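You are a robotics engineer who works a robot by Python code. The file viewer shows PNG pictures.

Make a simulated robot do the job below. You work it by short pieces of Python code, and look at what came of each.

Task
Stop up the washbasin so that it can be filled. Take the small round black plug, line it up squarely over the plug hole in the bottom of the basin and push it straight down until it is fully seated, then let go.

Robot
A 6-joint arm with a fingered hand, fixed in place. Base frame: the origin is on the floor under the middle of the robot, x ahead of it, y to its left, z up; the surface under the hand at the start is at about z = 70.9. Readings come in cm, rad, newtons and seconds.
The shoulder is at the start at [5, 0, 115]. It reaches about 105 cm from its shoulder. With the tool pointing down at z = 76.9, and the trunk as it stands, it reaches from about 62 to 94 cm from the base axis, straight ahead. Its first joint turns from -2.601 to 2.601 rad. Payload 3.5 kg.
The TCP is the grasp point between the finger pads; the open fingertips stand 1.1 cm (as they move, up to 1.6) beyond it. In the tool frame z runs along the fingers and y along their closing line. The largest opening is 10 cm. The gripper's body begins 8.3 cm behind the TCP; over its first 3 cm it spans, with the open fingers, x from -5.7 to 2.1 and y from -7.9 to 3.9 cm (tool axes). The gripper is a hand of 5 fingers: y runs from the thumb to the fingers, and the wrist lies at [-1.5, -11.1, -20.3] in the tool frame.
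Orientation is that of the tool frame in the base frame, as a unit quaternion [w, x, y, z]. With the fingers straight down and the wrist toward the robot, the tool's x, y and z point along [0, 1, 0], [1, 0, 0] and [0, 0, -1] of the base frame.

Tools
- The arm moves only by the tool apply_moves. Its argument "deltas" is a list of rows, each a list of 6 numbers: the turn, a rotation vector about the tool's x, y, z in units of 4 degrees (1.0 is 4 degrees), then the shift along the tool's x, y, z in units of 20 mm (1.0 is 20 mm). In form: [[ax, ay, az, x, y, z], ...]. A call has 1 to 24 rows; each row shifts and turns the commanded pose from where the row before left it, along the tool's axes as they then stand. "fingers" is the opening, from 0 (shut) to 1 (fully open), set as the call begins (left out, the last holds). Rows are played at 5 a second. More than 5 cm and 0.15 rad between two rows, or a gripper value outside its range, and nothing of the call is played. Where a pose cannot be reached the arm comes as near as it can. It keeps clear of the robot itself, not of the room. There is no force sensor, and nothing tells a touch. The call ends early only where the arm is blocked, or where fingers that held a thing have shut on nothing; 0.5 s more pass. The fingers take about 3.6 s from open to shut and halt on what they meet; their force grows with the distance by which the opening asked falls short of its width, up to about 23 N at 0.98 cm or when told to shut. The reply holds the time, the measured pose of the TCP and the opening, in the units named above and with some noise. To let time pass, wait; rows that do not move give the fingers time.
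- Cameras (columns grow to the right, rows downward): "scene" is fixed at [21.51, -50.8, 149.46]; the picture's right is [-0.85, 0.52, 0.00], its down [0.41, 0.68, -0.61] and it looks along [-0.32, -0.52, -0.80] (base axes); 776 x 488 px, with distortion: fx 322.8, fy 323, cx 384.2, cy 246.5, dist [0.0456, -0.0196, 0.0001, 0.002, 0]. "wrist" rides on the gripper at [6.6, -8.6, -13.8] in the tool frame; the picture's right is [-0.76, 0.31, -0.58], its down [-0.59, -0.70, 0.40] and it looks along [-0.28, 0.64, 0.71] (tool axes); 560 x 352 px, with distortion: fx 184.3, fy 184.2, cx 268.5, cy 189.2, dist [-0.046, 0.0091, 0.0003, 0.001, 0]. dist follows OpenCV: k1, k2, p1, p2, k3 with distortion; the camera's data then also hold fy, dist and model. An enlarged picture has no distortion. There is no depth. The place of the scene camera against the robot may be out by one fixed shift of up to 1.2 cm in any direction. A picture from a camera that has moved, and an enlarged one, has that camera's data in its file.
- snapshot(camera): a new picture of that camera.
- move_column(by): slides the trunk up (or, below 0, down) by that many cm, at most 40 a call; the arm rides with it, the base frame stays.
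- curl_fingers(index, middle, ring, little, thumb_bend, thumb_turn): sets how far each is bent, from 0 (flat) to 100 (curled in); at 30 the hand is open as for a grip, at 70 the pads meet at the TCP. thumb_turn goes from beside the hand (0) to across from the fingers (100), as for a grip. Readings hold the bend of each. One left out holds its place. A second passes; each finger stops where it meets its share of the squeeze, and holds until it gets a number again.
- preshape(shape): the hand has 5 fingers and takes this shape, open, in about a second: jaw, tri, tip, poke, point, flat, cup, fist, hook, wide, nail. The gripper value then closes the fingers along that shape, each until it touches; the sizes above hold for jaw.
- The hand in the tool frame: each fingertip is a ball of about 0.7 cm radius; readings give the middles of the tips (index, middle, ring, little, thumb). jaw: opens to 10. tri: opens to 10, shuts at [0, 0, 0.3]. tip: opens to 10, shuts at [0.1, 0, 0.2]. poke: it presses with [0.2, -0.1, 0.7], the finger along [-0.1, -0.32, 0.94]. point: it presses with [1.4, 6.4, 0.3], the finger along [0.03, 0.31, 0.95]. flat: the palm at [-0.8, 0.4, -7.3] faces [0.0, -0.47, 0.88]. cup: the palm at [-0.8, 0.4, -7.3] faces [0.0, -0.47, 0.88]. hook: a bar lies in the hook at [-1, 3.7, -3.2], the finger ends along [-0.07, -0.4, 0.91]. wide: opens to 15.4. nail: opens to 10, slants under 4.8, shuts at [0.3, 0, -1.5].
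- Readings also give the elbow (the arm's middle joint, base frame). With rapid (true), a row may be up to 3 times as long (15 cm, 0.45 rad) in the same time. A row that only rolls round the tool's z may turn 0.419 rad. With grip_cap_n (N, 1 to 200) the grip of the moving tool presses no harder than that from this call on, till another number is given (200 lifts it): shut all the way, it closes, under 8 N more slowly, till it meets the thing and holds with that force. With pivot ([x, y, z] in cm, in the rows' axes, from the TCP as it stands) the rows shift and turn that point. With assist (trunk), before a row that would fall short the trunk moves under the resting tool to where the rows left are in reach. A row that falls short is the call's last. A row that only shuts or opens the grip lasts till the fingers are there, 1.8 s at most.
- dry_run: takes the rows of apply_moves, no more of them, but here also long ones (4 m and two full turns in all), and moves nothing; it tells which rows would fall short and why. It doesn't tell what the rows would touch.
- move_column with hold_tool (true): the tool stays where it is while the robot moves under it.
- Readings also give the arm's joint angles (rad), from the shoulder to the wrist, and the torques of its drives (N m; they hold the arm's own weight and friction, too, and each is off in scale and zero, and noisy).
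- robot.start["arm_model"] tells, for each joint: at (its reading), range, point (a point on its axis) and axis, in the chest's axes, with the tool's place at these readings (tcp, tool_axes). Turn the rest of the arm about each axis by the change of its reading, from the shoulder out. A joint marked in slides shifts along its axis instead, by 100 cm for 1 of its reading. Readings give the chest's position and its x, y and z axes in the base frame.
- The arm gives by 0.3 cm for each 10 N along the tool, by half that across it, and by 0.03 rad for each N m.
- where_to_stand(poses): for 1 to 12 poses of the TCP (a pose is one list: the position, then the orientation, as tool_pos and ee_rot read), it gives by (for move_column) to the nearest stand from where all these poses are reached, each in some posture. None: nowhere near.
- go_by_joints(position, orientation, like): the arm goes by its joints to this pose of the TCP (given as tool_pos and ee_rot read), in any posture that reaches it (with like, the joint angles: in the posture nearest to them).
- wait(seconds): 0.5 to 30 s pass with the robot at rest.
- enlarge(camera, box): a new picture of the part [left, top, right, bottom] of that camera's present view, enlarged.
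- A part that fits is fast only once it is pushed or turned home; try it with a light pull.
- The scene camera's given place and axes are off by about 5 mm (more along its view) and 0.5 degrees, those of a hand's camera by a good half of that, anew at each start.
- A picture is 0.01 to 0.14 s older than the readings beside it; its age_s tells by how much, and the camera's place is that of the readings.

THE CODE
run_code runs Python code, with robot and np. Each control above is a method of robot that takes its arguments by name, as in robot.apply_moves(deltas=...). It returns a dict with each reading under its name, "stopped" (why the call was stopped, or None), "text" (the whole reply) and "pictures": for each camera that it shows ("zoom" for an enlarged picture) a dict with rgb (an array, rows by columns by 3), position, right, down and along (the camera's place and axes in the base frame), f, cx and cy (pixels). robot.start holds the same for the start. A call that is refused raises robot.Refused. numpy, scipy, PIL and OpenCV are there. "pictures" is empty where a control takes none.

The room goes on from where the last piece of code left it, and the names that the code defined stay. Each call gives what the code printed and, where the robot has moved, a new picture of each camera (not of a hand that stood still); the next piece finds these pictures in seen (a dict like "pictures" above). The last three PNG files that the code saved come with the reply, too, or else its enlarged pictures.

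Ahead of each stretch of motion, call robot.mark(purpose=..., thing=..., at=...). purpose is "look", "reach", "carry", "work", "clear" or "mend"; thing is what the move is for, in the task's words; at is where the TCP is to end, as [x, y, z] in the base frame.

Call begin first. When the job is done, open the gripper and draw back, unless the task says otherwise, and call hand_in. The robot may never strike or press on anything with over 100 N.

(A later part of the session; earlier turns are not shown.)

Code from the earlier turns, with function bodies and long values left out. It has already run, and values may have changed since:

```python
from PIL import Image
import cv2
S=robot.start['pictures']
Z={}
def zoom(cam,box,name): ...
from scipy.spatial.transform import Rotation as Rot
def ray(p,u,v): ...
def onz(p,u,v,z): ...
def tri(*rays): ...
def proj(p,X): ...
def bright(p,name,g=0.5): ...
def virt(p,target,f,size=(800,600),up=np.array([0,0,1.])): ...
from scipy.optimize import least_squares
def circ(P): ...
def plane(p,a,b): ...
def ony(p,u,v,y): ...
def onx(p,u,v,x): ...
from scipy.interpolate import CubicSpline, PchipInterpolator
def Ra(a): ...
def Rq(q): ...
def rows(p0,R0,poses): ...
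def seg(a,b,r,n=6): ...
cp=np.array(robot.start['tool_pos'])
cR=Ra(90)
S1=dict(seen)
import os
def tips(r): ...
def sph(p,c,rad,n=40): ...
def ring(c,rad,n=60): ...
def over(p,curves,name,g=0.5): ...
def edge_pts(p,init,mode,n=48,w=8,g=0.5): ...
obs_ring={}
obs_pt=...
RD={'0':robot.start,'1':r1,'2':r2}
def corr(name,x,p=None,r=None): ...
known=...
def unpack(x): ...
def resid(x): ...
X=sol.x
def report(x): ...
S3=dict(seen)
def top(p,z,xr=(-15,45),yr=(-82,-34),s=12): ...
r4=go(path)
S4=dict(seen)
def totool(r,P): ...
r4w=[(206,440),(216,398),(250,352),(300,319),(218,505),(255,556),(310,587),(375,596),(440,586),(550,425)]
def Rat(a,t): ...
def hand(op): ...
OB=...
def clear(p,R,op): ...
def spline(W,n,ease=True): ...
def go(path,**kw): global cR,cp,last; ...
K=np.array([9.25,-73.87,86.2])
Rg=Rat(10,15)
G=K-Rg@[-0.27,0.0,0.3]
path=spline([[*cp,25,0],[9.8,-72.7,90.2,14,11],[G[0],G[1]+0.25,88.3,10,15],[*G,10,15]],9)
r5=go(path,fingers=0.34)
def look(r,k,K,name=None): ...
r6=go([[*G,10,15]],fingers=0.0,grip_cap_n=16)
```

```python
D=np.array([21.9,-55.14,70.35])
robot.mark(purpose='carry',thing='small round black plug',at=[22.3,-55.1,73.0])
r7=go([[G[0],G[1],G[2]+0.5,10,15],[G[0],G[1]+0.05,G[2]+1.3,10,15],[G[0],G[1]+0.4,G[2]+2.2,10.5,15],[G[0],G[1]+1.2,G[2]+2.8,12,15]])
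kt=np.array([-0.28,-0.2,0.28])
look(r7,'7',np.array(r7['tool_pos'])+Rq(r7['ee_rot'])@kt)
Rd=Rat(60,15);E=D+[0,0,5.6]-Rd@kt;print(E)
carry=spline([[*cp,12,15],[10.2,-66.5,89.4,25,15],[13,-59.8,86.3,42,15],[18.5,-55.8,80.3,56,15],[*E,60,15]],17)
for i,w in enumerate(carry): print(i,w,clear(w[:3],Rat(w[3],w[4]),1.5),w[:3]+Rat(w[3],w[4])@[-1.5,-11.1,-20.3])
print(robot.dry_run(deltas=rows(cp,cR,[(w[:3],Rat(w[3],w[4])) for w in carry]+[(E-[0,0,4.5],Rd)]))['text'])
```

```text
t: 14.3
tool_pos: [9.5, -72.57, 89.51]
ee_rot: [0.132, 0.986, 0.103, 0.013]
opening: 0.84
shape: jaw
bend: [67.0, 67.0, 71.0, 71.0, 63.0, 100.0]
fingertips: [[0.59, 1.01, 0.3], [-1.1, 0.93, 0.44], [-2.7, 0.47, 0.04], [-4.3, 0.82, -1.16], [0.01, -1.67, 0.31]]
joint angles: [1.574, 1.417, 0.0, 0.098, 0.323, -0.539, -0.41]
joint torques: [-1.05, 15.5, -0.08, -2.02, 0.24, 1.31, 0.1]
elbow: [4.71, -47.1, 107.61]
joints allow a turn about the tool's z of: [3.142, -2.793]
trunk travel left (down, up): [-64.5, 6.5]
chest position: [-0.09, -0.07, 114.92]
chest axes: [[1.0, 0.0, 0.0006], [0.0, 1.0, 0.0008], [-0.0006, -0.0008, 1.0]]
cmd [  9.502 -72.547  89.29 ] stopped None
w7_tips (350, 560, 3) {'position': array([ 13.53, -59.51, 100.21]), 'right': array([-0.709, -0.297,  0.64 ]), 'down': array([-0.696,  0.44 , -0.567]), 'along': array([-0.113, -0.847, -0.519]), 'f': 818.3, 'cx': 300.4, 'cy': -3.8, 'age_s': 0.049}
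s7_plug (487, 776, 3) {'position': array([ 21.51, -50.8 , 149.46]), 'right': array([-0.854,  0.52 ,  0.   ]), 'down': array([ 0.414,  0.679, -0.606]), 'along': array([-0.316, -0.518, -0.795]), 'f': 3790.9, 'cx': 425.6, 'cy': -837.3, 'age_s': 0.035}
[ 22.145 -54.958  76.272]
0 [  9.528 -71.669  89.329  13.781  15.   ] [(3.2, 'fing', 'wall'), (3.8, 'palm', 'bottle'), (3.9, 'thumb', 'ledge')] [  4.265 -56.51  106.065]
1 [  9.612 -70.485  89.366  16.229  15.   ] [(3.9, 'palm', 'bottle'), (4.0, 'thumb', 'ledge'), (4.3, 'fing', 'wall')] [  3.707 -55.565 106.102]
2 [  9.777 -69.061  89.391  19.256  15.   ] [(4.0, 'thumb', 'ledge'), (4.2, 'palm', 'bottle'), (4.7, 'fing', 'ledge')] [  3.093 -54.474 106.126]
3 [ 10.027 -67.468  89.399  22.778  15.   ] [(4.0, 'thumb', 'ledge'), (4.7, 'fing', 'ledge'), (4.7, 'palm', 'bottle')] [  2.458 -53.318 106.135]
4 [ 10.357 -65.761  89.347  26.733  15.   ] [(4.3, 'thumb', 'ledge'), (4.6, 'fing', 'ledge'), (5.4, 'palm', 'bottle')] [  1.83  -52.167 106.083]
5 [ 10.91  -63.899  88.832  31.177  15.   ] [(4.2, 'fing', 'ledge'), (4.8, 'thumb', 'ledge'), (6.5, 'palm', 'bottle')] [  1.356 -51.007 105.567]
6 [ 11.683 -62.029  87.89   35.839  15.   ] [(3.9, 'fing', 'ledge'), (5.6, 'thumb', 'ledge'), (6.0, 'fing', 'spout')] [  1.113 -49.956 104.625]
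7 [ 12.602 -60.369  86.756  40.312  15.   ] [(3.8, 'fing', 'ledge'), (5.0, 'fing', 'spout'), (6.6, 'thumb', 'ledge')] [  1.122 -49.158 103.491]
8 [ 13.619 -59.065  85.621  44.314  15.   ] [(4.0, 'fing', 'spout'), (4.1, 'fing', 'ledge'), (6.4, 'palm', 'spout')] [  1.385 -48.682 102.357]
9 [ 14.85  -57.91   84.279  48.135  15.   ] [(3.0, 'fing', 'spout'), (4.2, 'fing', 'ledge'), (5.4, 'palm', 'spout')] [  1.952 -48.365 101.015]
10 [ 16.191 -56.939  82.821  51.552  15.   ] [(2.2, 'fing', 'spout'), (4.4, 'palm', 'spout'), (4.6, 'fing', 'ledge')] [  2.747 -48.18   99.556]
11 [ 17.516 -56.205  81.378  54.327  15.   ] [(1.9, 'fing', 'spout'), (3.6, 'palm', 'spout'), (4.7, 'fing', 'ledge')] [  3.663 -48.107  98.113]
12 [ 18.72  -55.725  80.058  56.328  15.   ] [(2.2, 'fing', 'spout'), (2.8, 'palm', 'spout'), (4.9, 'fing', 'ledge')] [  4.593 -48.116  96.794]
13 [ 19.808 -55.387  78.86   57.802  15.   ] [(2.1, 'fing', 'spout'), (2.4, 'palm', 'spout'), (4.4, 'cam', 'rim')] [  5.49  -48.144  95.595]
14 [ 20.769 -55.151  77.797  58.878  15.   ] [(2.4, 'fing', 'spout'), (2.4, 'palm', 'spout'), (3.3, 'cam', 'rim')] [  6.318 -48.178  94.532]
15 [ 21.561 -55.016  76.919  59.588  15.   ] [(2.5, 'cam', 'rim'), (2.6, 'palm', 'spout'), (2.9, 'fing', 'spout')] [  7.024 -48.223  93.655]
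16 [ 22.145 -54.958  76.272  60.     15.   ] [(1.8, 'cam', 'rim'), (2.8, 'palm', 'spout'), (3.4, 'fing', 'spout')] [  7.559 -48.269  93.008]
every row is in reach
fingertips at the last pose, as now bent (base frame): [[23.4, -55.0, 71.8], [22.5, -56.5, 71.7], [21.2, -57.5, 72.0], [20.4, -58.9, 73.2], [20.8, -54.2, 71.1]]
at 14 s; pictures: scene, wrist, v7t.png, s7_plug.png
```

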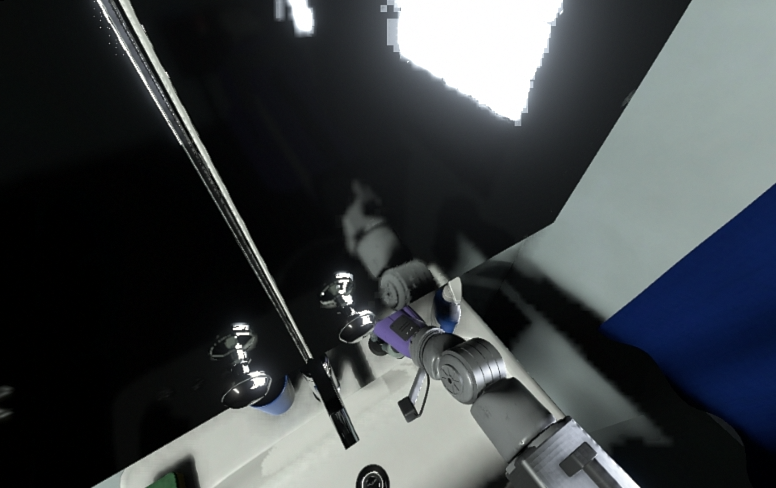

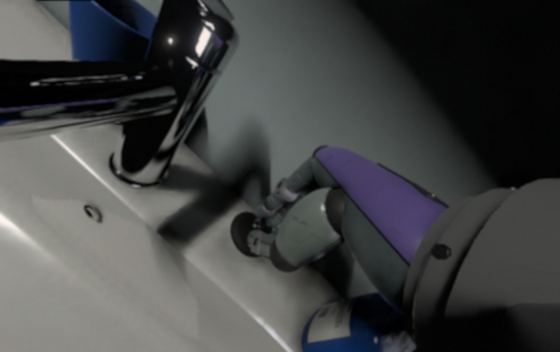

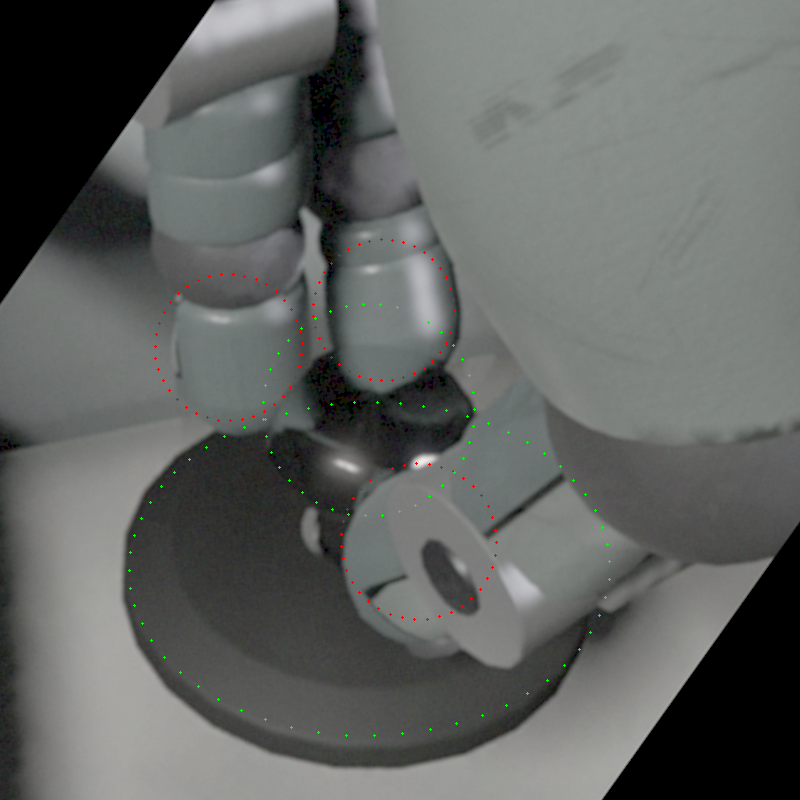

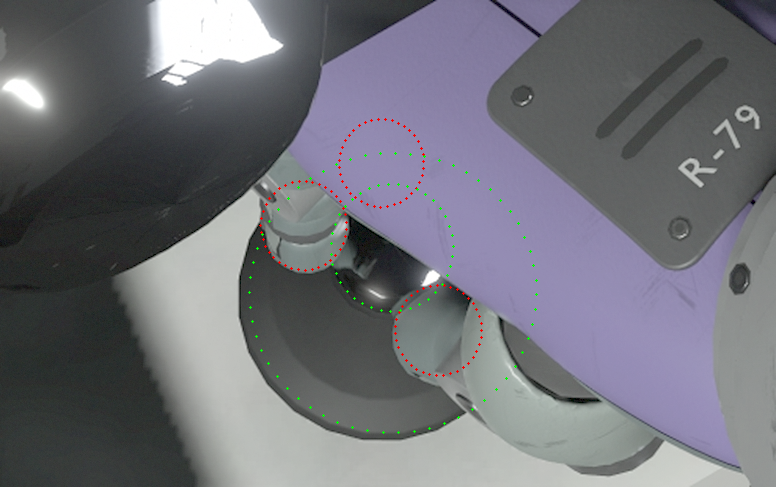

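```python
w1=corr('w1',X,p=S1['wrist'])
print('rim inner',[onz(w1,*q,83.8) for q in [(33,340),(40,230),(50,150),(62,90)]],'outer',[onz(w1,*q,83.8) for q in [(2,205),(20,110)]])
print('cam box',[totool(r4,onz(corr('s4_a',X),*q,106.3)) for q in [(393,372),(426,337),(484,395),(450,435)]])
w4=corr('w4',X,p=S4['wrist']);w3=corr('w3',X,p=S3['wrist'])
print('aerator',onx(w4,92,168,21.4),onx(w3,128,184,21.4),'spout corner',tri(ray(w4,58,164),ray(w3,93,181)),onx(w4,58,164,20.7),onx(w4,33,127,23.1))
OB['rim']=([-12,-40.6,60],[56,-36.4,84])
Rd=Rat(78,15);E=D+[0,0,5.2]-Rd@kt;print(E)
carry=spline([[*cp,12,15],[10.1,-66.5,89.4,26,15],[12.3,-59.8,85.6,47,15],[17.3,-55.8,79.0,68,15],[*E,78,15]],18)
for i,w in enumerate(carry): print(i,w,clear(w[:3],Rat(w[3],w[4]),1.5),w[:3]+Rat(w[3],w[4])@[-1.5,-11.1,-20.3])
print(clear(E-[0,0,4],Rd,1.5))
print(robot.dry_run(deltas=rows(cp,cR,[(w[:3],Rat(w[3],w[4])) for w in carry]+[(E-[0,0,4.5],Rd)]))['text'])
```

```text
rim inner [array([  8.728, -39.159,  83.8  ]), array([ 19.418, -38.808,  83.8  ]), array([ 29.896, -38.832,  83.8  ]), array([ 40.44 , -39.197,  83.8  ])] outer [array([ 22.582, -35.934,  83.8  ]), array([ 35.537, -35.831,  83.8  ])]
cam box [array([  7.195,  -8.077, -14.42 ]), array([  5.646,  -8.422, -14.42 ]), array([  6.171, -10.921, -14.42 ]), array([  7.815, -10.592, -14.42 ])]
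aerator [ 21.4   -61.507  89.47 ] [ 21.4   -61.559  89.149] spout corner (array([ 20.495, -59.928,  92.618]), [np.float64(0.04092090789132211), np.float64(0.040920907891306715)]) [ 20.7   -59.904  92.223] [ 23.1   -59.807  92.494]
[ 22.076 -54.891  75.872]
0 [  9.532 -71.699  89.328  13.756  15.   ] [(3.1, 'fing', 'wall'), (3.8, 'palm', 'bottle'), (3.9, 'thumb', 'ledge')] [  4.276 -56.538 106.063]
1 [  9.604 -70.569  89.364  16.183  15.   ] [(3.9, 'palm', 'bottle'), (3.9, 'thumb', 'ledge'), (4.3, 'fing', 'wall')] [  3.71  -55.644 106.099]
2 [  9.732 -69.215  89.389  19.239  15.   ] [(4.0, 'thumb', 'ledge'), (4.1, 'palm', 'bottle'), (4.7, 'fing', 'ledge')] [  3.052 -54.626 106.124]
3 [  9.922 -67.703  89.399  22.884  15.   ] [(4.0, 'thumb', 'ledge'), (4.5, 'palm', 'bottle'), (4.7, 'fing', 'ledge')] [  2.328 -53.568 106.134]
4 [ 10.166 -66.098  89.38   27.083  15.   ] [(4.2, 'thumb', 'ledge'), (4.7, 'fing', 'ledge'), (5.1, 'palm', 'bottle')] [  1.557 -52.557 106.116]
5 [ 10.535 -64.363  88.909  31.913  15.   ] [(4.2, 'fing', 'ledge'), (4.6, 'thumb', 'ledge'), (5.9, 'palm', 'bottle')] [  0.817 -51.594 105.644]
6 [ 11.055 -62.581  87.918  37.217  15.   ] [(3.7, 'fing', 'ledge'), (5.1, 'thumb', 'ledge'), (6.6, 'fing', 'spout')] [  0.198 -50.766 104.654]
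7 [ 11.702 -60.927  86.642  42.675  15.   ] [(3.3, 'fing', 'ledge'), (5.9, 'fing', 'spout'), (6.0, 'thumb', 'ledge')] [ -0.229 -50.198 103.377]
8 [ 12.441 -59.582  85.378  47.928  15.   ] [(3.4, 'fing', 'ledge'), (5.1, 'fing', 'spout'), (7.0, 'thumb', 'ledge')] [ -0.423 -49.991 102.113]
9 [ 13.342 -58.437  83.974  53.009  15.   ] [(3.5, 'fing', 'ledge'), (4.3, 'fing', 'spout'), (6.8, 'palm', 'spout')] [ -0.321 -50.022 100.71 ]
10 [ 14.408 -57.428  82.407  57.893  15.   ] [(3.7, 'fing', 'spout'), (3.9, 'fing', 'ledge'), (5.9, 'palm', 'spout')] [  0.078 -50.207  99.142]
11 [ 15.573 -56.605  80.867  62.404  15.   ] [(3.4, 'fing', 'spout'), (4.0, 'fing', 'ledge'), (5.0, 'palm', 'spout')] [  0.72  -50.533  97.602]
12 [ 16.77  -55.999  79.515  66.399  15.   ] [(3.4, 'fing', 'spout'), (4.1, 'palm', 'spout'), (4.4, 'fing', 'ledge')] [  1.53  -50.977  96.25 ]
13 [ 17.958 -55.595  78.436  69.799  15.   ] [(3.1, 'fing', 'spout'), (3.3, 'palm', 'spout'), (4.8, 'fing', 'ledge')] [  2.447 -51.486  95.172]
14 [ 19.179 -55.287  77.545  72.647  15.   ] [(2.8, 'fing', 'spout'), (2.8, 'palm', 'spout'), (4.5, 'cam', 'rim')] [  3.483 -51.954  94.28 ]
15 [ 20.334 -55.074  76.822  74.958  15.   ] [(2.5, 'palm', 'spout'), (3.0, 'fing', 'spout'), (4.1, 'cam', 'rim')] [  4.516 -52.377  93.557]
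16 [ 21.325 -54.949  76.265  76.741  15.   ] [(2.4, 'palm', 'spout'), (3.4, 'fing', 'spout'), (3.9, 'cam', 'rim')] [  5.431 -52.745  93.001]
17 [ 22.076 -54.891  75.872  78.     15.   ] [(2.4, 'palm', 'spout'), (3.7, 'fing', 'spout'), (3.8, 'cam', 'rim')] [  6.138 -53.037  92.608]
[(2.6, 'cam', 'rim'), (5.5, 'fing', 'ledge'), (5.7, 'palm', 'spout')]
every row is in reach
fingertips at the last pose, as now bent (base frame): [[23.2, -54.5, 71.4], [22.9, -56.2, 71.3], [22.0, -57.6, 71.6], [21.6, -59.2, 72.8], [20.6, -54.6, 70.7]]
at 14 s; pictures: scene, wrist
```

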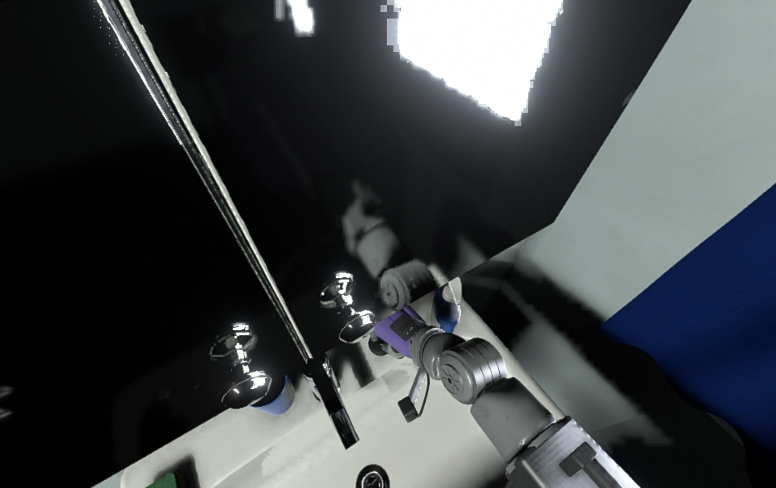

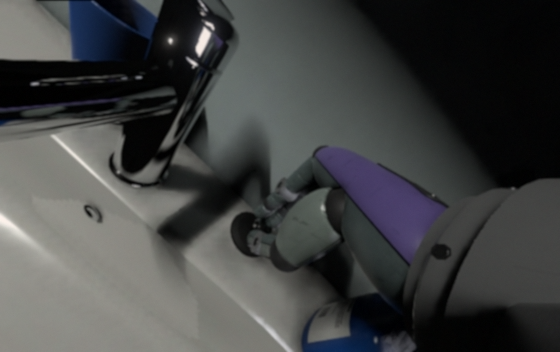

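```python
robot.mark(purpose='carry',thing='small round black plug',at=[float(a) for a in E])
r8=go(carry)
look(r8,'8',np.array(r8['tool_pos'])+Rq(r8['ee_rot'])@kt)
p=zoom('wrist',[195,195,285,280],'w8_d');os.remove('w8_d.png')
v=virt(p,D+[0,0,2.5],1900,(900,900));Z['v8d']=v;vc=corr('v8d',X)
over(vc,[(ring(D,3.254),(0,255,0)),(ring(D,1.95),(0,255,0))],'v8d',0.5)
```

```text
t: 18.3
tool_pos: [22.18, -54.87, 75.9]
ee_rot: [0.101, 0.77, 0.624, 0.082]
opening: 0.77
shape: jaw
bend: [68.0, 68.0, 71.0, 71.0, 63.0, 100.0]
fingertips: [[0.72, 0.97, 0.28], [-1.19, 0.92, 0.4], [-2.7, 0.47, 0.04], [-4.3, 0.82, -1.16], [0.01, -1.67, 0.31]]
joint angles: [1.546, 1.173, 0.0, 0.094, 0.997, -1.152, -1.765]
joint torques: [-0.33, 13.57, -0.02, -7.4, 1.27, -0.42, 0.0]
elbow: [5.83, -43.86, 96.66]
joints allow a turn about the tool's z of: [1.047, -1.745]
trunk travel left (down, up): [-64.5, 6.5]
chest position: [-0.07, -0.06, 114.92]
chest axes: [[1.0, 0.0, 0.0004], [0.0, 1.0, 0.0007], [-0.0004, -0.0007, 1.0]]
cmd [ 22.076 -54.891  75.872] stopped None
w8_tips (350, 560, 3) {'position': array([ 11.92, -45.89,  86.77]), 'right': array([-0.014, -0.771,  0.636]), 'down': array([-0.686, -0.456, -0.567]), 'along': array([ 0.728, -0.444, -0.523]), 'f': 818.3, 'cx': 300.4, 'cy': -3.8, 'age_s': 0.039}
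s8_plug (487, 776, 3) {'position': array([ 21.51, -50.8 , 149.46]), 'right': array([-0.854,  0.52 ,  0.   ]), 'down': array([ 0.414,  0.679, -0.606]), 'along': array([-0.316, -0.518, -0.795]), 'f': 3904.3, 'cx': 548.1, 'cy': -2376.9, 'age_s': 0.025}
w8_d (350, 560, 3) {'position': array([ 11.92, -45.89,  86.77]), 'right': array([-0.014, -0.771,  0.636]), 'down': array([-0.686, -0.456, -0.567]), 'along': array([ 0.728, -0.444, -0.523]), 'f': 744.0, 'cx': 397.5, 'cy': -23.4, 'age_s': 0.039}
at 18 s; pictures: scene, wrist, v8t.png, s8_plug.png, v8d.png
```

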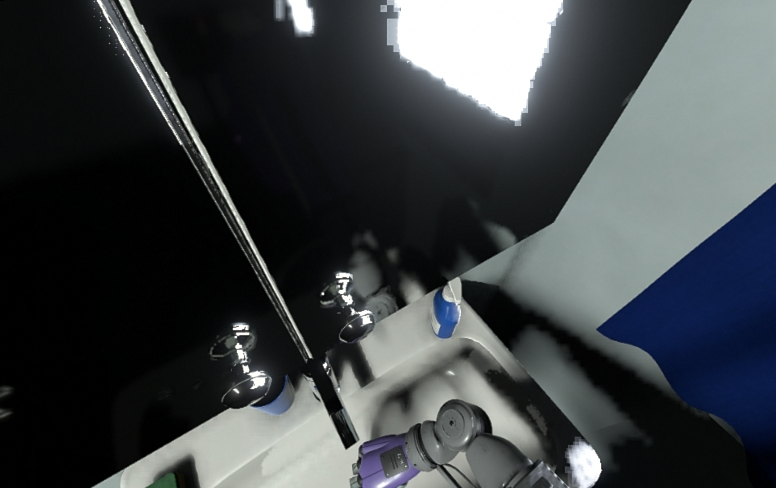

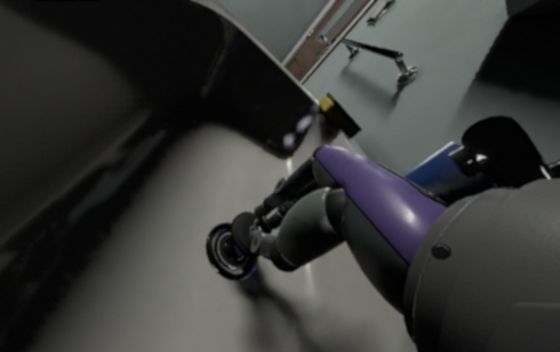

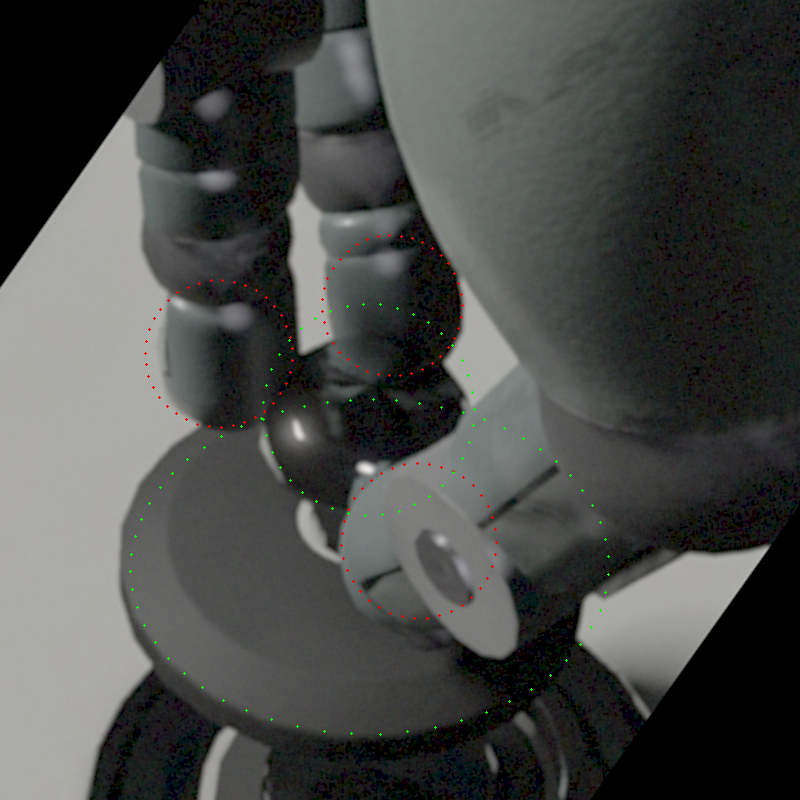

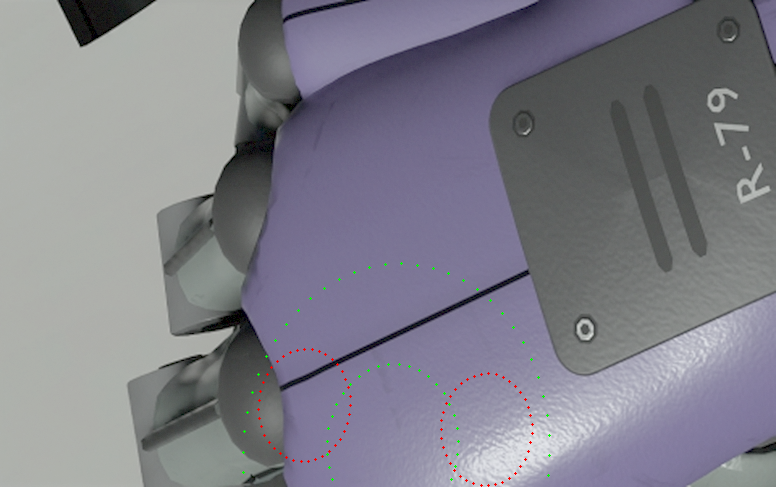

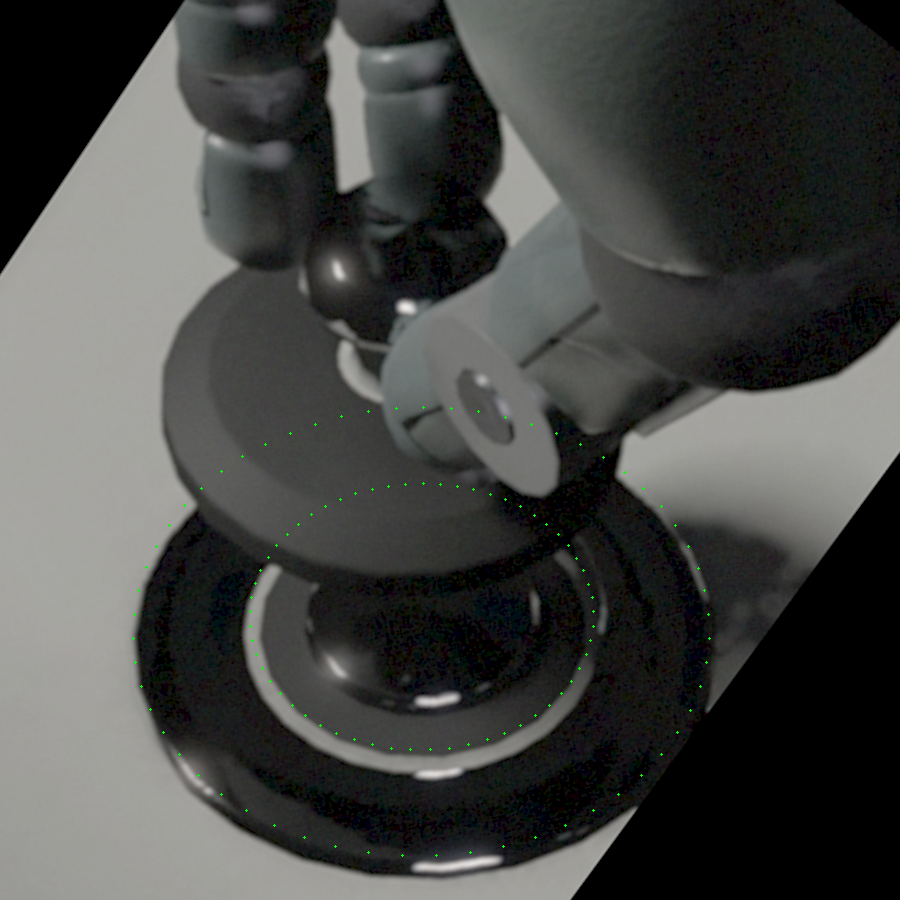

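```python
def avgzoom(box,name,n=5):
    ps=[robot.enlarge(camera='wrist',box=box)['pictures']['zoom'] for _ in range(n)]
    p=dict(ps[0]);p['rgb']=np.mean([q['rgb'].astype(np.float32) for q in ps],0);Z[name]=p
    print(np.abs(ps[0]['rgb'].astype(float)-ps[-1]['rgb']).mean(),p['f'],p['position'],ps[-1]['position']);return p
p=avgzoom([222,205,282,262],'w8_p')
v=virt(p,D+[0,0,3.8],3000,(900,800));Z['v8p']=v
def stretch(v,name,hi=70):
    g=cv2.GaussianBlur(v['rgb'].astype(np.float32).mean(2),(0,0),1.2);im=(255*np.clip(g/hi,0,1)**0.55).astype(np.uint8);Image.fromarray(im).save(name+'.png')
stretch(v,'v8p',50)
v=virt(Z['w5_tips'],K-[0,0,1.4],3000,(900,800));Z['v5p']=v;stretch(v,'v5p',50)
p=avgzoom([200,218,264,284],'w8_dd')
v=virt(p,D,2500,(900,800));Z['v8dd']=v;stretch(v,'v8dd',80)
```

```text
3.3090510204081633 1116.5 [ 11.92 -45.89  86.77] [ 11.92 -45.89  86.77]
8.295025510204082 952.1 [ 11.92 -45.89  86.77] [ 11.92 -45.89  86.77]
at 18 s; pictures: v8p.png, v5p.png, v8dd.png
```

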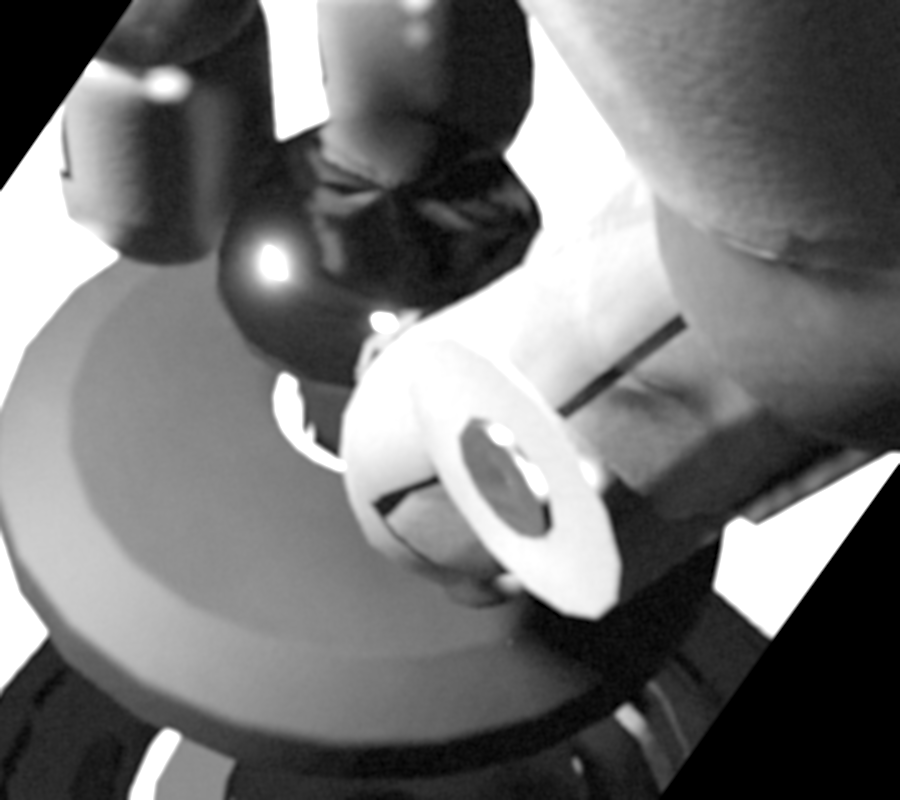

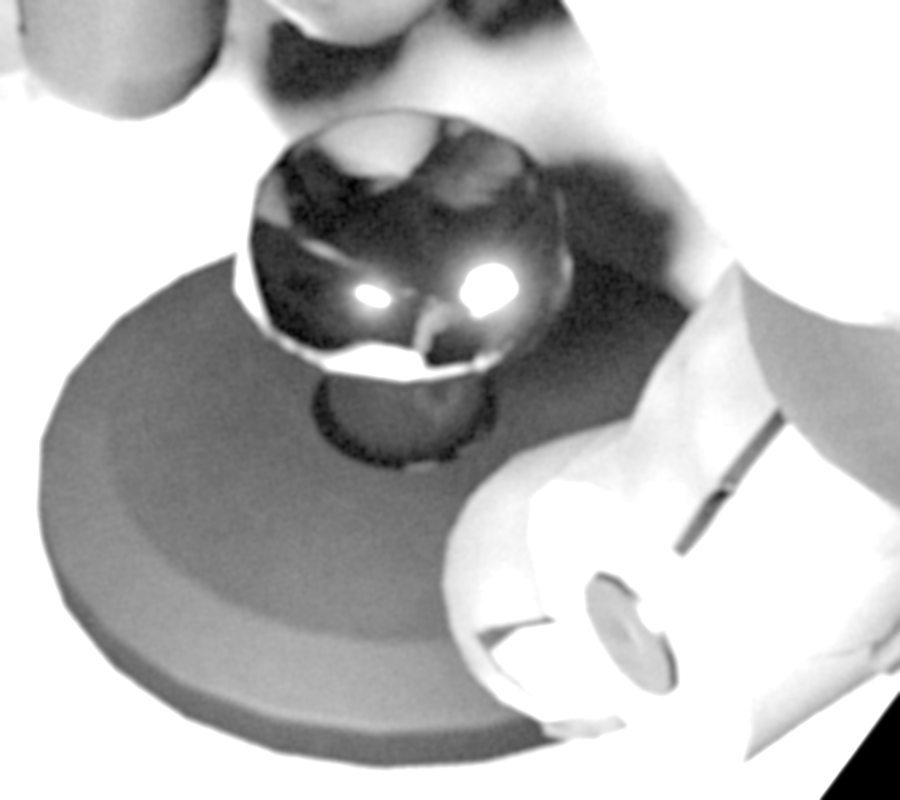

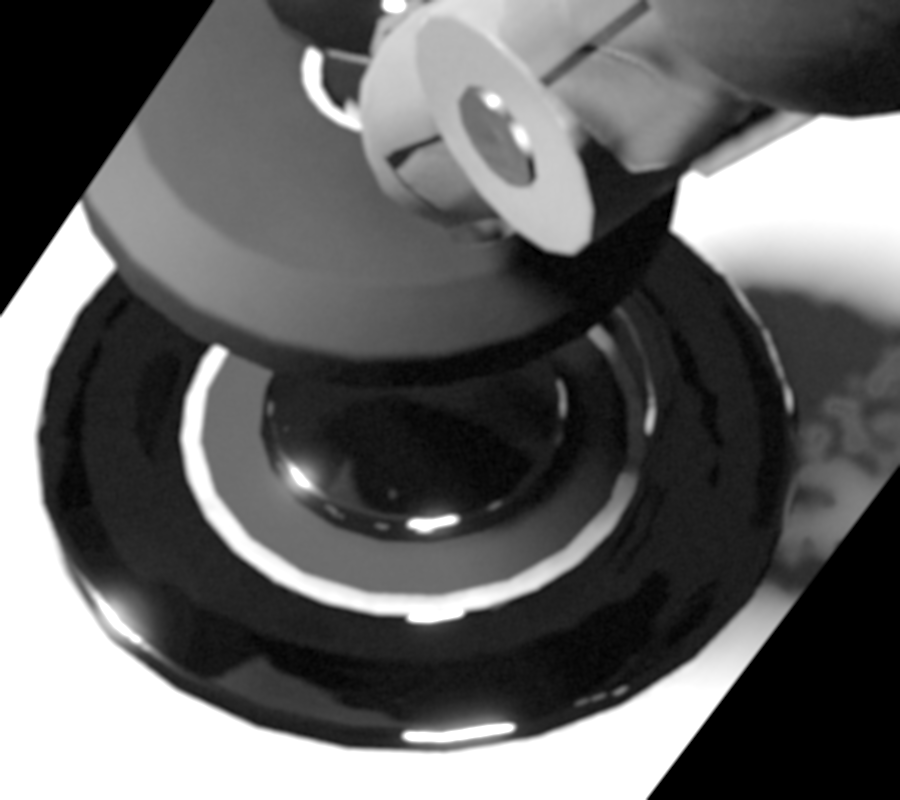

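```python
P5=dict(top=[(235,256),(180,280),(115,325),(68,380),(42,445),(40,500),(90,622),(140,662),(200,696),(290,722),(390,732),(470,727),(520,716),(690,305),(640,277)],
 cre=[(107,450),(118,500),(160,558),(240,606),(320,633),(400,641),(445,638)],
 stem=[(312,408),(325,440),(360,462),(400,469),(450,461),(485,437),(497,405)],
 bot=[(118,668),(188,717),(278,751),(385,767),(480,762),(570,742)])
P8=dict(top=[(120,258),(78,290),(25,350),(0,410),(5,520),(30,580),(80,632),(150,690),(235,725),(330,743),(420,741),(510,722),(590,690)],
 cre=[(135,285),(95,335),(75,390),(70,450),(88,505),(130,560),(190,605),(270,640),(350,657),(430,656),(505,640)],
 stem=[(280,375),(273,400),(280,432),(305,457),(342,471)],
 bot=[(50,635),(105,690),(170,728),(235,757),(330,777),(420,776),(520,755),(600,718),(690,635),(714,588)])
def plugres(cam,P,kn,Kc,n,M):
    out=[]
    for k,pts in P.items():
        h,r=M[k];c=Kc+n*h
        for q in pts:
            o,d=ray(cam,*q);Q=o+d*((c-o)@n)/(d@n);out.append(np.linalg.norm(Q-c)-r)
    if kn is not None:
        o,d=ray(cam,*kn);out+=list(np.cross(Kc-o,d)*1.5)
    return np.array(out)
def Mof(y): return dict(top=(y[0],2.39),cre=(y[1],y[2]),stem=(y[3],y[4]),bot=(y[5],y[6]))
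def nof(t): n=np.array([t[0],t[1],1.]);return n/np.linalg.norm(n)
c5=corr('v5p',X);c8=corr('v8p',X)
f=lambda y:np.r_[plugres(c5,P5,(404,245),y[7:10],np.array([0,0,1.]),Mof(y)),plugres(c8,P8,(378,250),y[10:13],nof(y[13:15]),Mof(y)),(y[6]-2.39)*0.5]
s=least_squares(f,np.r_[-1.8,-1.5,1.9,-1.2,0.6,-2,2.39,K,21.9,-55.1,75.5,0,0]);y=s.x;M=Mof(y)
print(M,'K5',y[7:10],'K8',y[10:13],'n',nof(y[13:15]),'tilt',np.degrees(np.arccos(nof(y[13:15])[2])),np.std(s.fun))
K8=y[10:13];n8=nof(y[13:15]);print('knob in tool',totool(r8,K8),'axis in tool',n8@Rq(r8['ee_rot']),'sd',np.std(s.fun)*np.sqrt(np.diag(np.linalg.inv(s.jac.T@s.jac)))[7:])
do=[(38,435),(48,370),(75,315),(113,270),(45,510),(70,578),(115,637),(178,688),(255,725),(345,747),(440,752),(535,740),(620,708),(695,660),(752,600),(785,530),(797,450),(790,390),(755,305),(715,263),(675,232)]
di=[(218,350),(197,395),(191,440),(205,495),(240,545),(295,582),(360,602),(430,606),(500,595),(560,565),(610,520),(632,475),(636,420),(620,365),(597,332)]
cd=corr('v8dd',X)
for z in (70.0,70.2,70.35,70.5): print(z,circ([onz(cd,*q,z) for q in do]),circ([onz(cd,*q,z) for q in di]))
```

```text
{'top': (np.float64(-1.7892039909768196), 2.39), 'cre': (np.float64(-1.507570531416005), np.float64(1.9238636742419521)), 'stem': (np.float64(-1.3452118077749913), np.float64(0.6072754325222225)), 'bot': (np.float64(-2.082195243359111), np.float64(2.40842681241314))} K5 [  9.171 -74.027  86.032] K8 [ 22.135 -55.183  75.282] n [-0.096  0.003  0.995] tilt 5.497545319817364 0.018816880154932037
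knob in tool [-0.316 -0.139  0.603] axis in tool [-0.016  0.166 -0.986] sd [0.008 0.028 0.029 0.035 0.032 0.047 0.006 0.01 ]
70.0 [ 21.899 -55.2     3.351   0.018] [ 21.921 -55.179   1.962   0.008]
70.2 [ 21.779 -55.091   3.312   0.018] [ 21.8   -55.071   1.939   0.008]
70.35 [ 21.689 -55.01    3.282   0.018] [ 21.71  -54.99    1.922   0.008]
70.5 [ 21.599 -54.928   3.253   0.018] [ 21.619 -54.909   1.905   0.008]
at 18 s; pictures: none, as the robot has not moved
```

```python
KEYS='0124589abcdef'
def corr(name,x,p=None,r=None):
    p=dict(Z[name]) if p is None else dict(p)
    if name[0]=='s': dR=Rot.from_rotvec(x[3:6]).as_matrix();dt=x[0:3]
    else:
        k=name[1];r=RD[k] if r is None else r
        R=Rq(r['ee_rot']);dR=Rot.from_rotvec(R@x[9:12]).as_matrix();dt=R@x[6:9]
        if k in KEYS[:6]:
            j=12+6*KEYS.index(k);dt=dt+x[j:j+3];dR=Rot.from_rotvec(x[j+3:j+6]).as_matrix()@dR
    p['position']=p['position']+dt
    for a in ('right','down','along'): p[a]=dR@p[a]
    return p
NC=48
sig=np.r_[[0.7]*3,[0.006]*3,[0.2]*3,[0.004]*3,([0.05]*3+[0.002]*3)*6]
def onzs(p,P,z):
    P=np.array(P,float);d=((P[:,0]-p['cx'])/p['f'])[:,None]*p['right']+((P[:,1]-p['cy'])/p['f'])[:,None]*p['down']+p['along']
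    return p['position']+d*((z-p['position'][2])/d[:,2])[:,None]
obs_ring['dout']['v8dd']=np.array(do,float);obs_ring['din']['v8dd']=np.array(di,float)
obs_ring['rim2']={'v4p':np.array(r4w,float),'s4_plug':np.array([(253,280),(273,313),(311,346),(350,360),(390,363),(430,358),(469,341),(499,314)],float)}
obs_pt['knob2']={'v4p':(380,362),'s4_plug':(389,177),'v5p':(404,245)}
def unpack(x):
    y=x[NC:];return dict(dout=np.r_[y[0:2],y[2],y[3]],din=np.r_[y[0:2],y[4],y[5]],rim=np.r_[y[6:8],y[8],y[9]],knob=np.r_[y[6:8],y[10]],sp1=y[11:14],sp2=y[14:17],sh=y[17:20],
      rim2=np.r_[y[20:22],y[8],y[9]],knob2=np.r_[y[20:22],y[10]],M=dict(top=(y[22],y[29]),cre=(y[23],y[24]),stem=(y[25],y[26]),bot=(y[27],y[28])),K8=y[30:33],t8=y[33:35])
T5=tips(r5);T8=tips(r8)
known2=known+[('v5t',T5[0],(190,268),0.08),('v5t',T5[1],(342,220),0.08),('v5t',T5[4],(480,628),0.12),('v8t',T8[0],(228,362),0.08),('v8t',T8[1],(394,318),0.1),
  ('s4_plug',tips(r4)[0],(257,228),0.1),('s4_plug',tips(r4)[4],(590,390),0.12),('s6_plug',tips(r6)[0],(317,236),0.1),('s6_plug',tips(r6)[4],(446,346),0.1),('s7_plug',tips(r7)[0],(306,231),0.1),('s7_plug',tips(r7)[4],(438,334),0.1)]
def resid(x):
    U=unpack(x);out=[x[:NC]/sig]
    for k,O in obs_ring.items():
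        for n,P in O.items():
            Q=onzs(corr(n,x),P,U[k][2]);out.append((np.linalg.norm(Q[:,:2]-U[k][:2],axis=1)-U[k][3])/0.04*min(1,np.sqrt(8/len(P))))
    for k,O in obs_pt.items():
        for n,q in O.items():
            o,d=ray(corr(n,x),*q);out.append(np.cross(U[k]-o,d)/(0.03 if k[:4]=='knob' else 0.12))
    for n,Xk,q,s in known2:
        o,d=ray(corr(n,x),*q);out.append(np.cross(Xk-o,d)/s)
    out.append(plugres(corr('v5p',x),P5,None,U['knob2'],np.array([0,0,1.]),U['M'])/0.03)
    out.append(plugres(corr('v8p',x),P8,(378,250),U['K8'],nof(U['t8']),U['M'])/0.03)
    out.append(np.array([U['M']['top'][1]-U['rim'][3],U['M']['top'][1]-U['M']['bot'][1]])/0.02)
    out.append((totool(r8,U['K8'])-[-0.23,-0.2,0.33])/[0.1,0.15,0.25])
    return np.concatenate(out)
x0=np.r_[X[:30],np.zeros(18),X[30:],K[:2],y[:7],2.39,K8,y[13:15]]
sol=least_squares(resid,x0,loss='soft_l1',max_nfev=60);Xold=X;X=sol.x;U=unpack(X)
C=np.linalg.inv(sol.jac.T@sol.jac)
print(sol.cost,X[:12],X[42:48]);print(U);print(unpack(np.sqrt(np.diag(C))))
J=np.zeros((3,len(X)));J[0,NC]=J[1,NC+1]=J[2,NC+4]=1;J[[0,1,2],[NC+30,NC+31,NC+32]]=-1;print('drain-knob',J@X,np.sqrt(np.diag(J@C@J.T)),'knob in tool',totool(r8,U['K8']))
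n1,c1=plane(corr('v2p',X),(15,497),(330,431));n2,c2=plane(corr('s1_plug',X),(248,487),(745,172));n3,c3=plane(corr('v1p',X),(192,405),(552,450))
print('ledge edge',np.linalg.solve([n1,n2,[1,0,0]],[c1,c2,16]),np.linalg.solve([n3,n2,[1,0,0]],[c3,c2,15]))
```

```text
60.06815679303989 [-0.359 -1.306 -0.195 -0.001  0.003  0.001 -0.098 -0.141 -0.408  0.006
 -0.002 -0.001] [ 0.049 -0.043  0.005 -0.001 -0.001 -0.   ]
{'dout': array([ 21.849, -55.08 ,  70.284,   3.272]), 'din': array([ 21.849, -55.08 ,  70.288,   1.95 ]), 'rim': array([ 14.335, -70.   ,  84.241,   2.41 ]), 'knob': array([ 14.335, -70.   ,  86.113]), 'sp1': array([ 23.022, -59.94 ,  92.594]), 'sp2': array([ 20.653, -59.822,  92.819]), 'sh': array([ 16.312, -75.635,  83.944]), 'rim2': array([  9.306, -73.958,  84.241,   2.41 ]), 'knob2': array([  9.306, -73.958,  86.113]), 'M': {'top': (np.float64(-1.7733899402384479), np.float64(2.37206003673412)), 'cre': (np.float64(-1.4925895268639497), np.float64(1.908996479361975)), 'stem': (np.float64(-1.3326709457904942), np.float64(0.6045504361452597)), 'bot': (np.float64(-2.086591926537701), np.float64(2.3751742950660417))}, 'K8': array([ 22.111, -55.104,  75.463]), 't8': array([-0.092,  0.006])}
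{'dout': array([0.074, 0.068, 0.124, 0.013]), 'din': array([0.074, 0.068, 0.124, 0.01 ]), 'rim': array([0.032, 0.056, 0.1  , 0.012]), 'knob': array([0.032, 0.056, 0.09 ]), 'sp1': array([0.156, 0.178, 0.477]), 'sp2': array([0.126, 0.162, 0.472]), 'sh': array([0.081, 0.224, 0.324]), 'rim2': array([0.04 , 0.066, 0.1  , 0.012]), 'knob2': array([0.04 , 0.066, 0.09 ]), 'M': {'top': (np.float64(0.032531984875501276), np.float64(0.019731113418987353)), 'cre': (np.float64(0.03391319070506164), np.float64(0.019434327674131308)), 'stem': (np.float64(0.036327902594892485), np.float64(0.01583638464964021)), 'bot': (np.float64(0.040318784865025915), np.float64(0.025340941998649245))}, 'K8': array([0.081, 0.069, 0.102]), 't8': array([0.01 , 0.017])}
drain-knob [-0.262  0.024 -5.175] [0.094 0.082 0.129] knob in tool [-0.243 -0.132  0.418]
ledge edge [ 16.    -68.156  83.771] [ 15.    -68.192  83.644]
at 18 s; pictures: none, as the robot has not moved
```

```python
D=U['din'][:3].copy()
def align(n):
    ax=np.cross(n,[0,0,1.]);s=np.linalg.norm(ax);return ax/s*np.arcsin(s) if s>1e-9 else ax
def goplug(Kc,n,targets,fr,**kw):
    global cp,cR,last
    k=cR.T@(Kc-cp);w=align(n);poses=[]
    for t,f in zip(targets,fr):
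        R=Rot.from_rotvec(w*f).as_matrix()@cR;poses.append((np.array(t)-R@k,R))
    r=robot.apply_moves(deltas=rows(cp,cR,poses),**kw);cp,cR=poses[-1];last=r
    print(r['text']);print('cmd',cp,'stopped',r['stopped']);return r
K8=U['K8'];n8=nof(U['t8']);Kt=np.array([D[0],D[1],73.45])
robot.mark(purpose='carry',thing='small round black plug',at=[21.95,-54.85,73.85])
tg=[np.r_[K8[:2]+(Kt[:2]-K8[:2])*f,K8[2]+(Kt[2]-K8[2])*g] for f,g in [(0.3,0.2),(0.7,0.55),(1,0.85),(1,1)]]
r9=goplug(K8,n8,tg,[0.3,0.7,1,1]);RD['9']=r9
def ring3(c,n,rad,m=72):
    u=np.cross(n,[0,1,0]);u/=np.linalg.norm(u);w=np.cross(n,u);t=np.linspace(0,2*np.pi,m);return c+rad*(np.cos(t)[:,None]*u+np.sin(t)[:,None]*w)
def view(k,Kc,n=np.array([0,0,1.])):
    p=avgzoom([212,205,284,272],'w%s_p'%k)
    v=virt(p,D+[0,0,1.2],2400,(950,800));Z['v%sp'%k]=v;stretch(v,'v%sp'%k,60);vc=corr('v%sp'%k,X)
    vc['rgb']=np.clip(vc['rgb'],0,255)
    over(vc,[(ring(D,U['dout'][3]),(0,255,0)),(ring(D,1.95),(0,255,0))]+[(ring3(Kc+n*h,n,r),(255,0,0)) for h,r in U['M'].values()],'v%so'%k,0.45)
view('9',Kt)
```

```text
t: 19.6
tool_pos: [21.82, -54.81, 73.88]
ee_rot: [0.072, 0.773, 0.629, 0.05]
opening: 0.78
shape: jaw
bend: [68.0, 68.0, 71.0, 71.0, 63.0, 100.0]
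fingertips: [[0.72, 0.97, 0.28], [-1.06, 1.01, 0.41], [-2.7, 0.47, 0.04], [-4.3, 0.82, -1.16], [0.01, -1.67, 0.31]]
joint angles: [1.524, 1.162, 0.0, 0.099, 0.908, -1.107, -1.73]
joint torques: [-0.26, 13.9, 0.14, -7.43, 1.13, -0.08, 0.08]
elbow: [6.81, -44.01, 95.9]
joints allow a turn about the tool's z of: [1.047, -1.745]
trunk travel left (down, up): [-64.5, 6.5]
chest position: [-0.07, -0.06, 114.92]
chest axes: [[1.0, 0.0, 0.0005], [0.0, 1.0, 0.0007], [-0.0005, -0.0007, 1.0]]
cmd [ 21.852 -54.87   73.862] stopped None
3.5404574829931974 947.0 [ 12.51 -46.03  85.75] [ 12.51 -46.03  85.75]
at 20 s; pictures: scene, wrist, v9p.png, v9o.png
```

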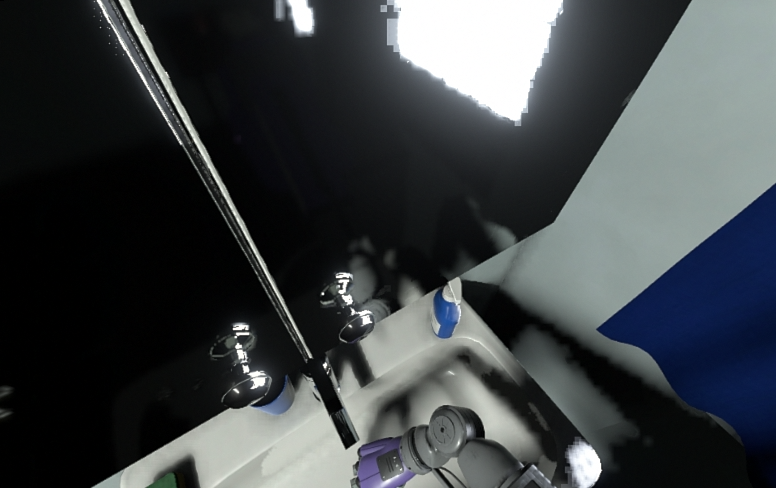

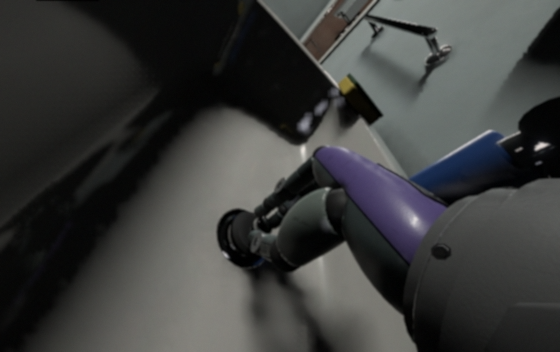

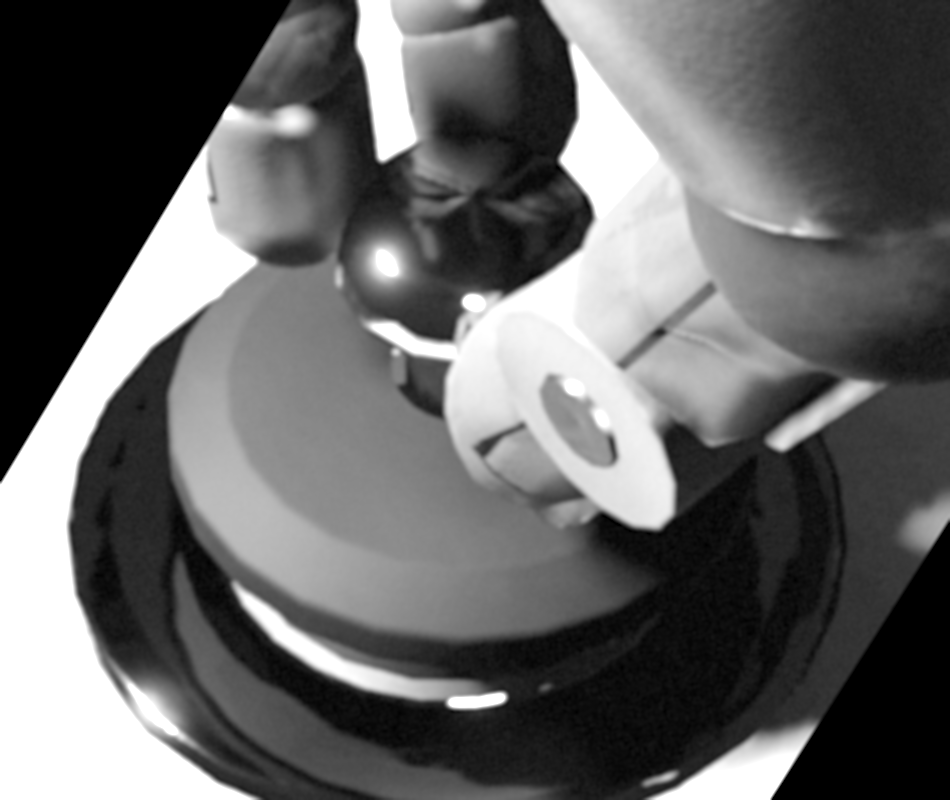

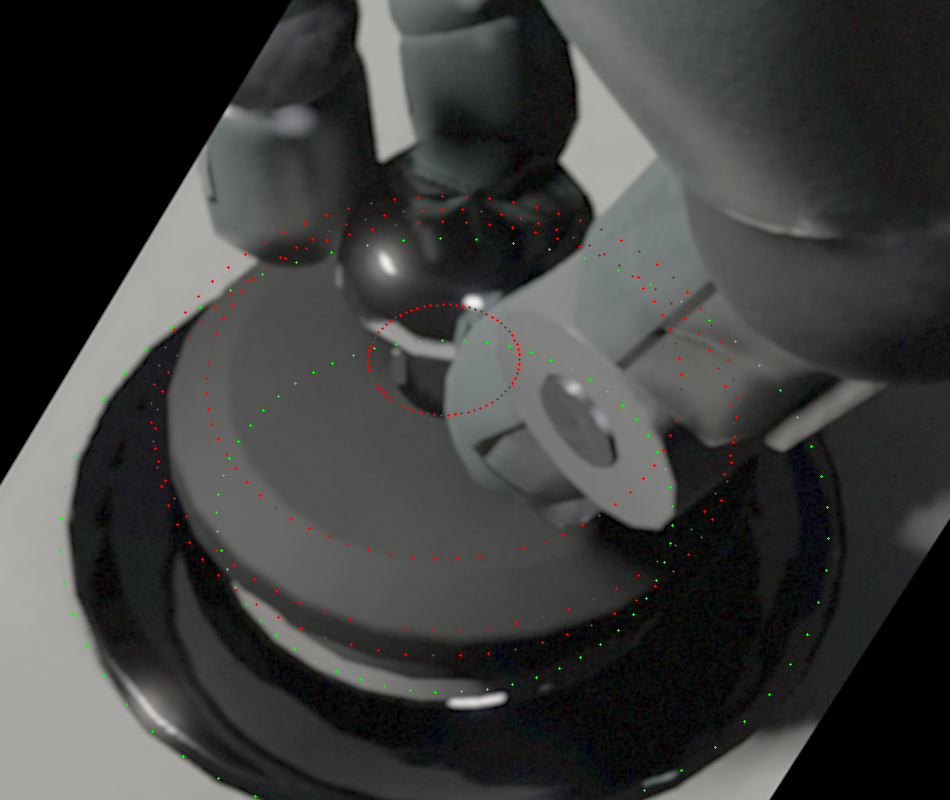

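```python
P9=dict(top=[(258,263),(222,294),(190,330),(170,380),(167,425),(175,465),(195,512),(232,555),(285,595),(350,624),(420,638),(490,640),(560,626),(620,603)],
 cre=[(270,290),(243,330),(229,380),(232,425),(255,475),(300,522),(360,552),(430,568),(500,565),(560,553)],
 stem=[(390,358),(396,385),(415,405),(443,416)],
 bot=[(190,535),(232,578),(300,628),(360,655),(430,667),(500,665)])
do9=[(190,320),(150,352),(108,403),(78,465),(68,525),(75,592),(103,662),(152,728),(215,780),(826,440),(846,520),(840,595),(812,665),(765,732)]
di9=[(245,597),(280,633),(335,667),(390,685),(440,692)]
def fitplug(cam,P,kn,K0):
    s=least_squares(lambda y:plugres(cam,P,kn,y[:3],nof(y[3:]),U['M']),np.r_[K0,0,0]);print('K',s.x[:3],'n',nof(s.x[3:]),'skirt',s.x[:3]-2.3*nof(s.x[3:]),np.std(s.fun));return s.x[:3],nof(s.x[3:])
c9=corr('v9p',X);K9,n9=fitplug(c9,P9,(465,247),Kt);print(totool(r9,K9))
print(circ(onzs(c9,do9,U['dout'][2])),np.linalg.norm(onzs(c9,di9,D[2])[:,:2]-circ(onzs(c9,do9,U['dout'][2]))[:2],axis=1))
```

```text
K [ 21.602 -55.07   73.567] n [-0.001  0.005  1.   ] skirt [ 21.604 -55.081  71.267] 0.021561411118213584
[-0.295 -0.213  0.285]
[ 21.751 -55.143   3.322   0.014] [2.011 1.976 1.95  1.934 1.93 ]
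at 20 s; pictures: none, as the robot has not moved
```

```python
def shift(ds,**kw):
    global cp,last
    poses=[(cp+np.array(d,float),cR) for d in ds]
    r=robot.apply_moves(deltas=rows(cp,cR,poses),**kw);cp=poses[-1][0];last=r
    print(r['text']);print('cmd',cp,'stopped',r['stopped']);return r
robot.mark(purpose='work',thing='small round black plug',at=[float(a) for a in cp+[0.09,-0.02,-1.35]])
ra=shift([[0.09,-0.02,-d] for d in (0.25,0.55,0.8,1.0,1.2,1.35)]);RD['a']=ra
view('a',np.array([D[0],D[1],72.66]))
```

```text
t: 21.2
tool_pos: [21.91, -54.82, 72.66]
ee_rot: [0.071, 0.774, 0.628, 0.049]
opening: 0.8
shape: jaw
bend: [68.0, 68.0, 71.0, 71.0, 62.0, 100.0]
fingertips: [[0.72, 0.97, 0.28], [-1.06, 1.01, 0.41], [-2.7, 0.47, 0.04], [-4.3, 0.82, -1.16], [0.01, -1.67, 0.31]]
joint angles: [1.522, 1.143, 0.0, 0.105, 0.916, -1.091, -1.745]
joint torques: [0.4, 12.67, -0.03, -7.41, 0.72, -0.12, -0.01]
elbow: [7.15, -44.08, 94.81]
joints allow a turn about the tool's z of: [1.047, -1.745]
trunk travel left (down, up): [-64.5, 6.5]
chest position: [-0.08, -0.04, 114.92]
chest axes: [[1.0, 0.0, 0.0005], [0.0, 1.0, 0.0006], [-0.0005, -0.0006, 1.0]]
cmd [ 21.942 -54.89   72.512] stopped None
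1.0244761904761905 947.0 [ 12.77 -45.89  84.4 ] [ 12.77 -45.89  84.4 ]
at 21 s; pictures: scene, wrist, vap.png, vao.png
```

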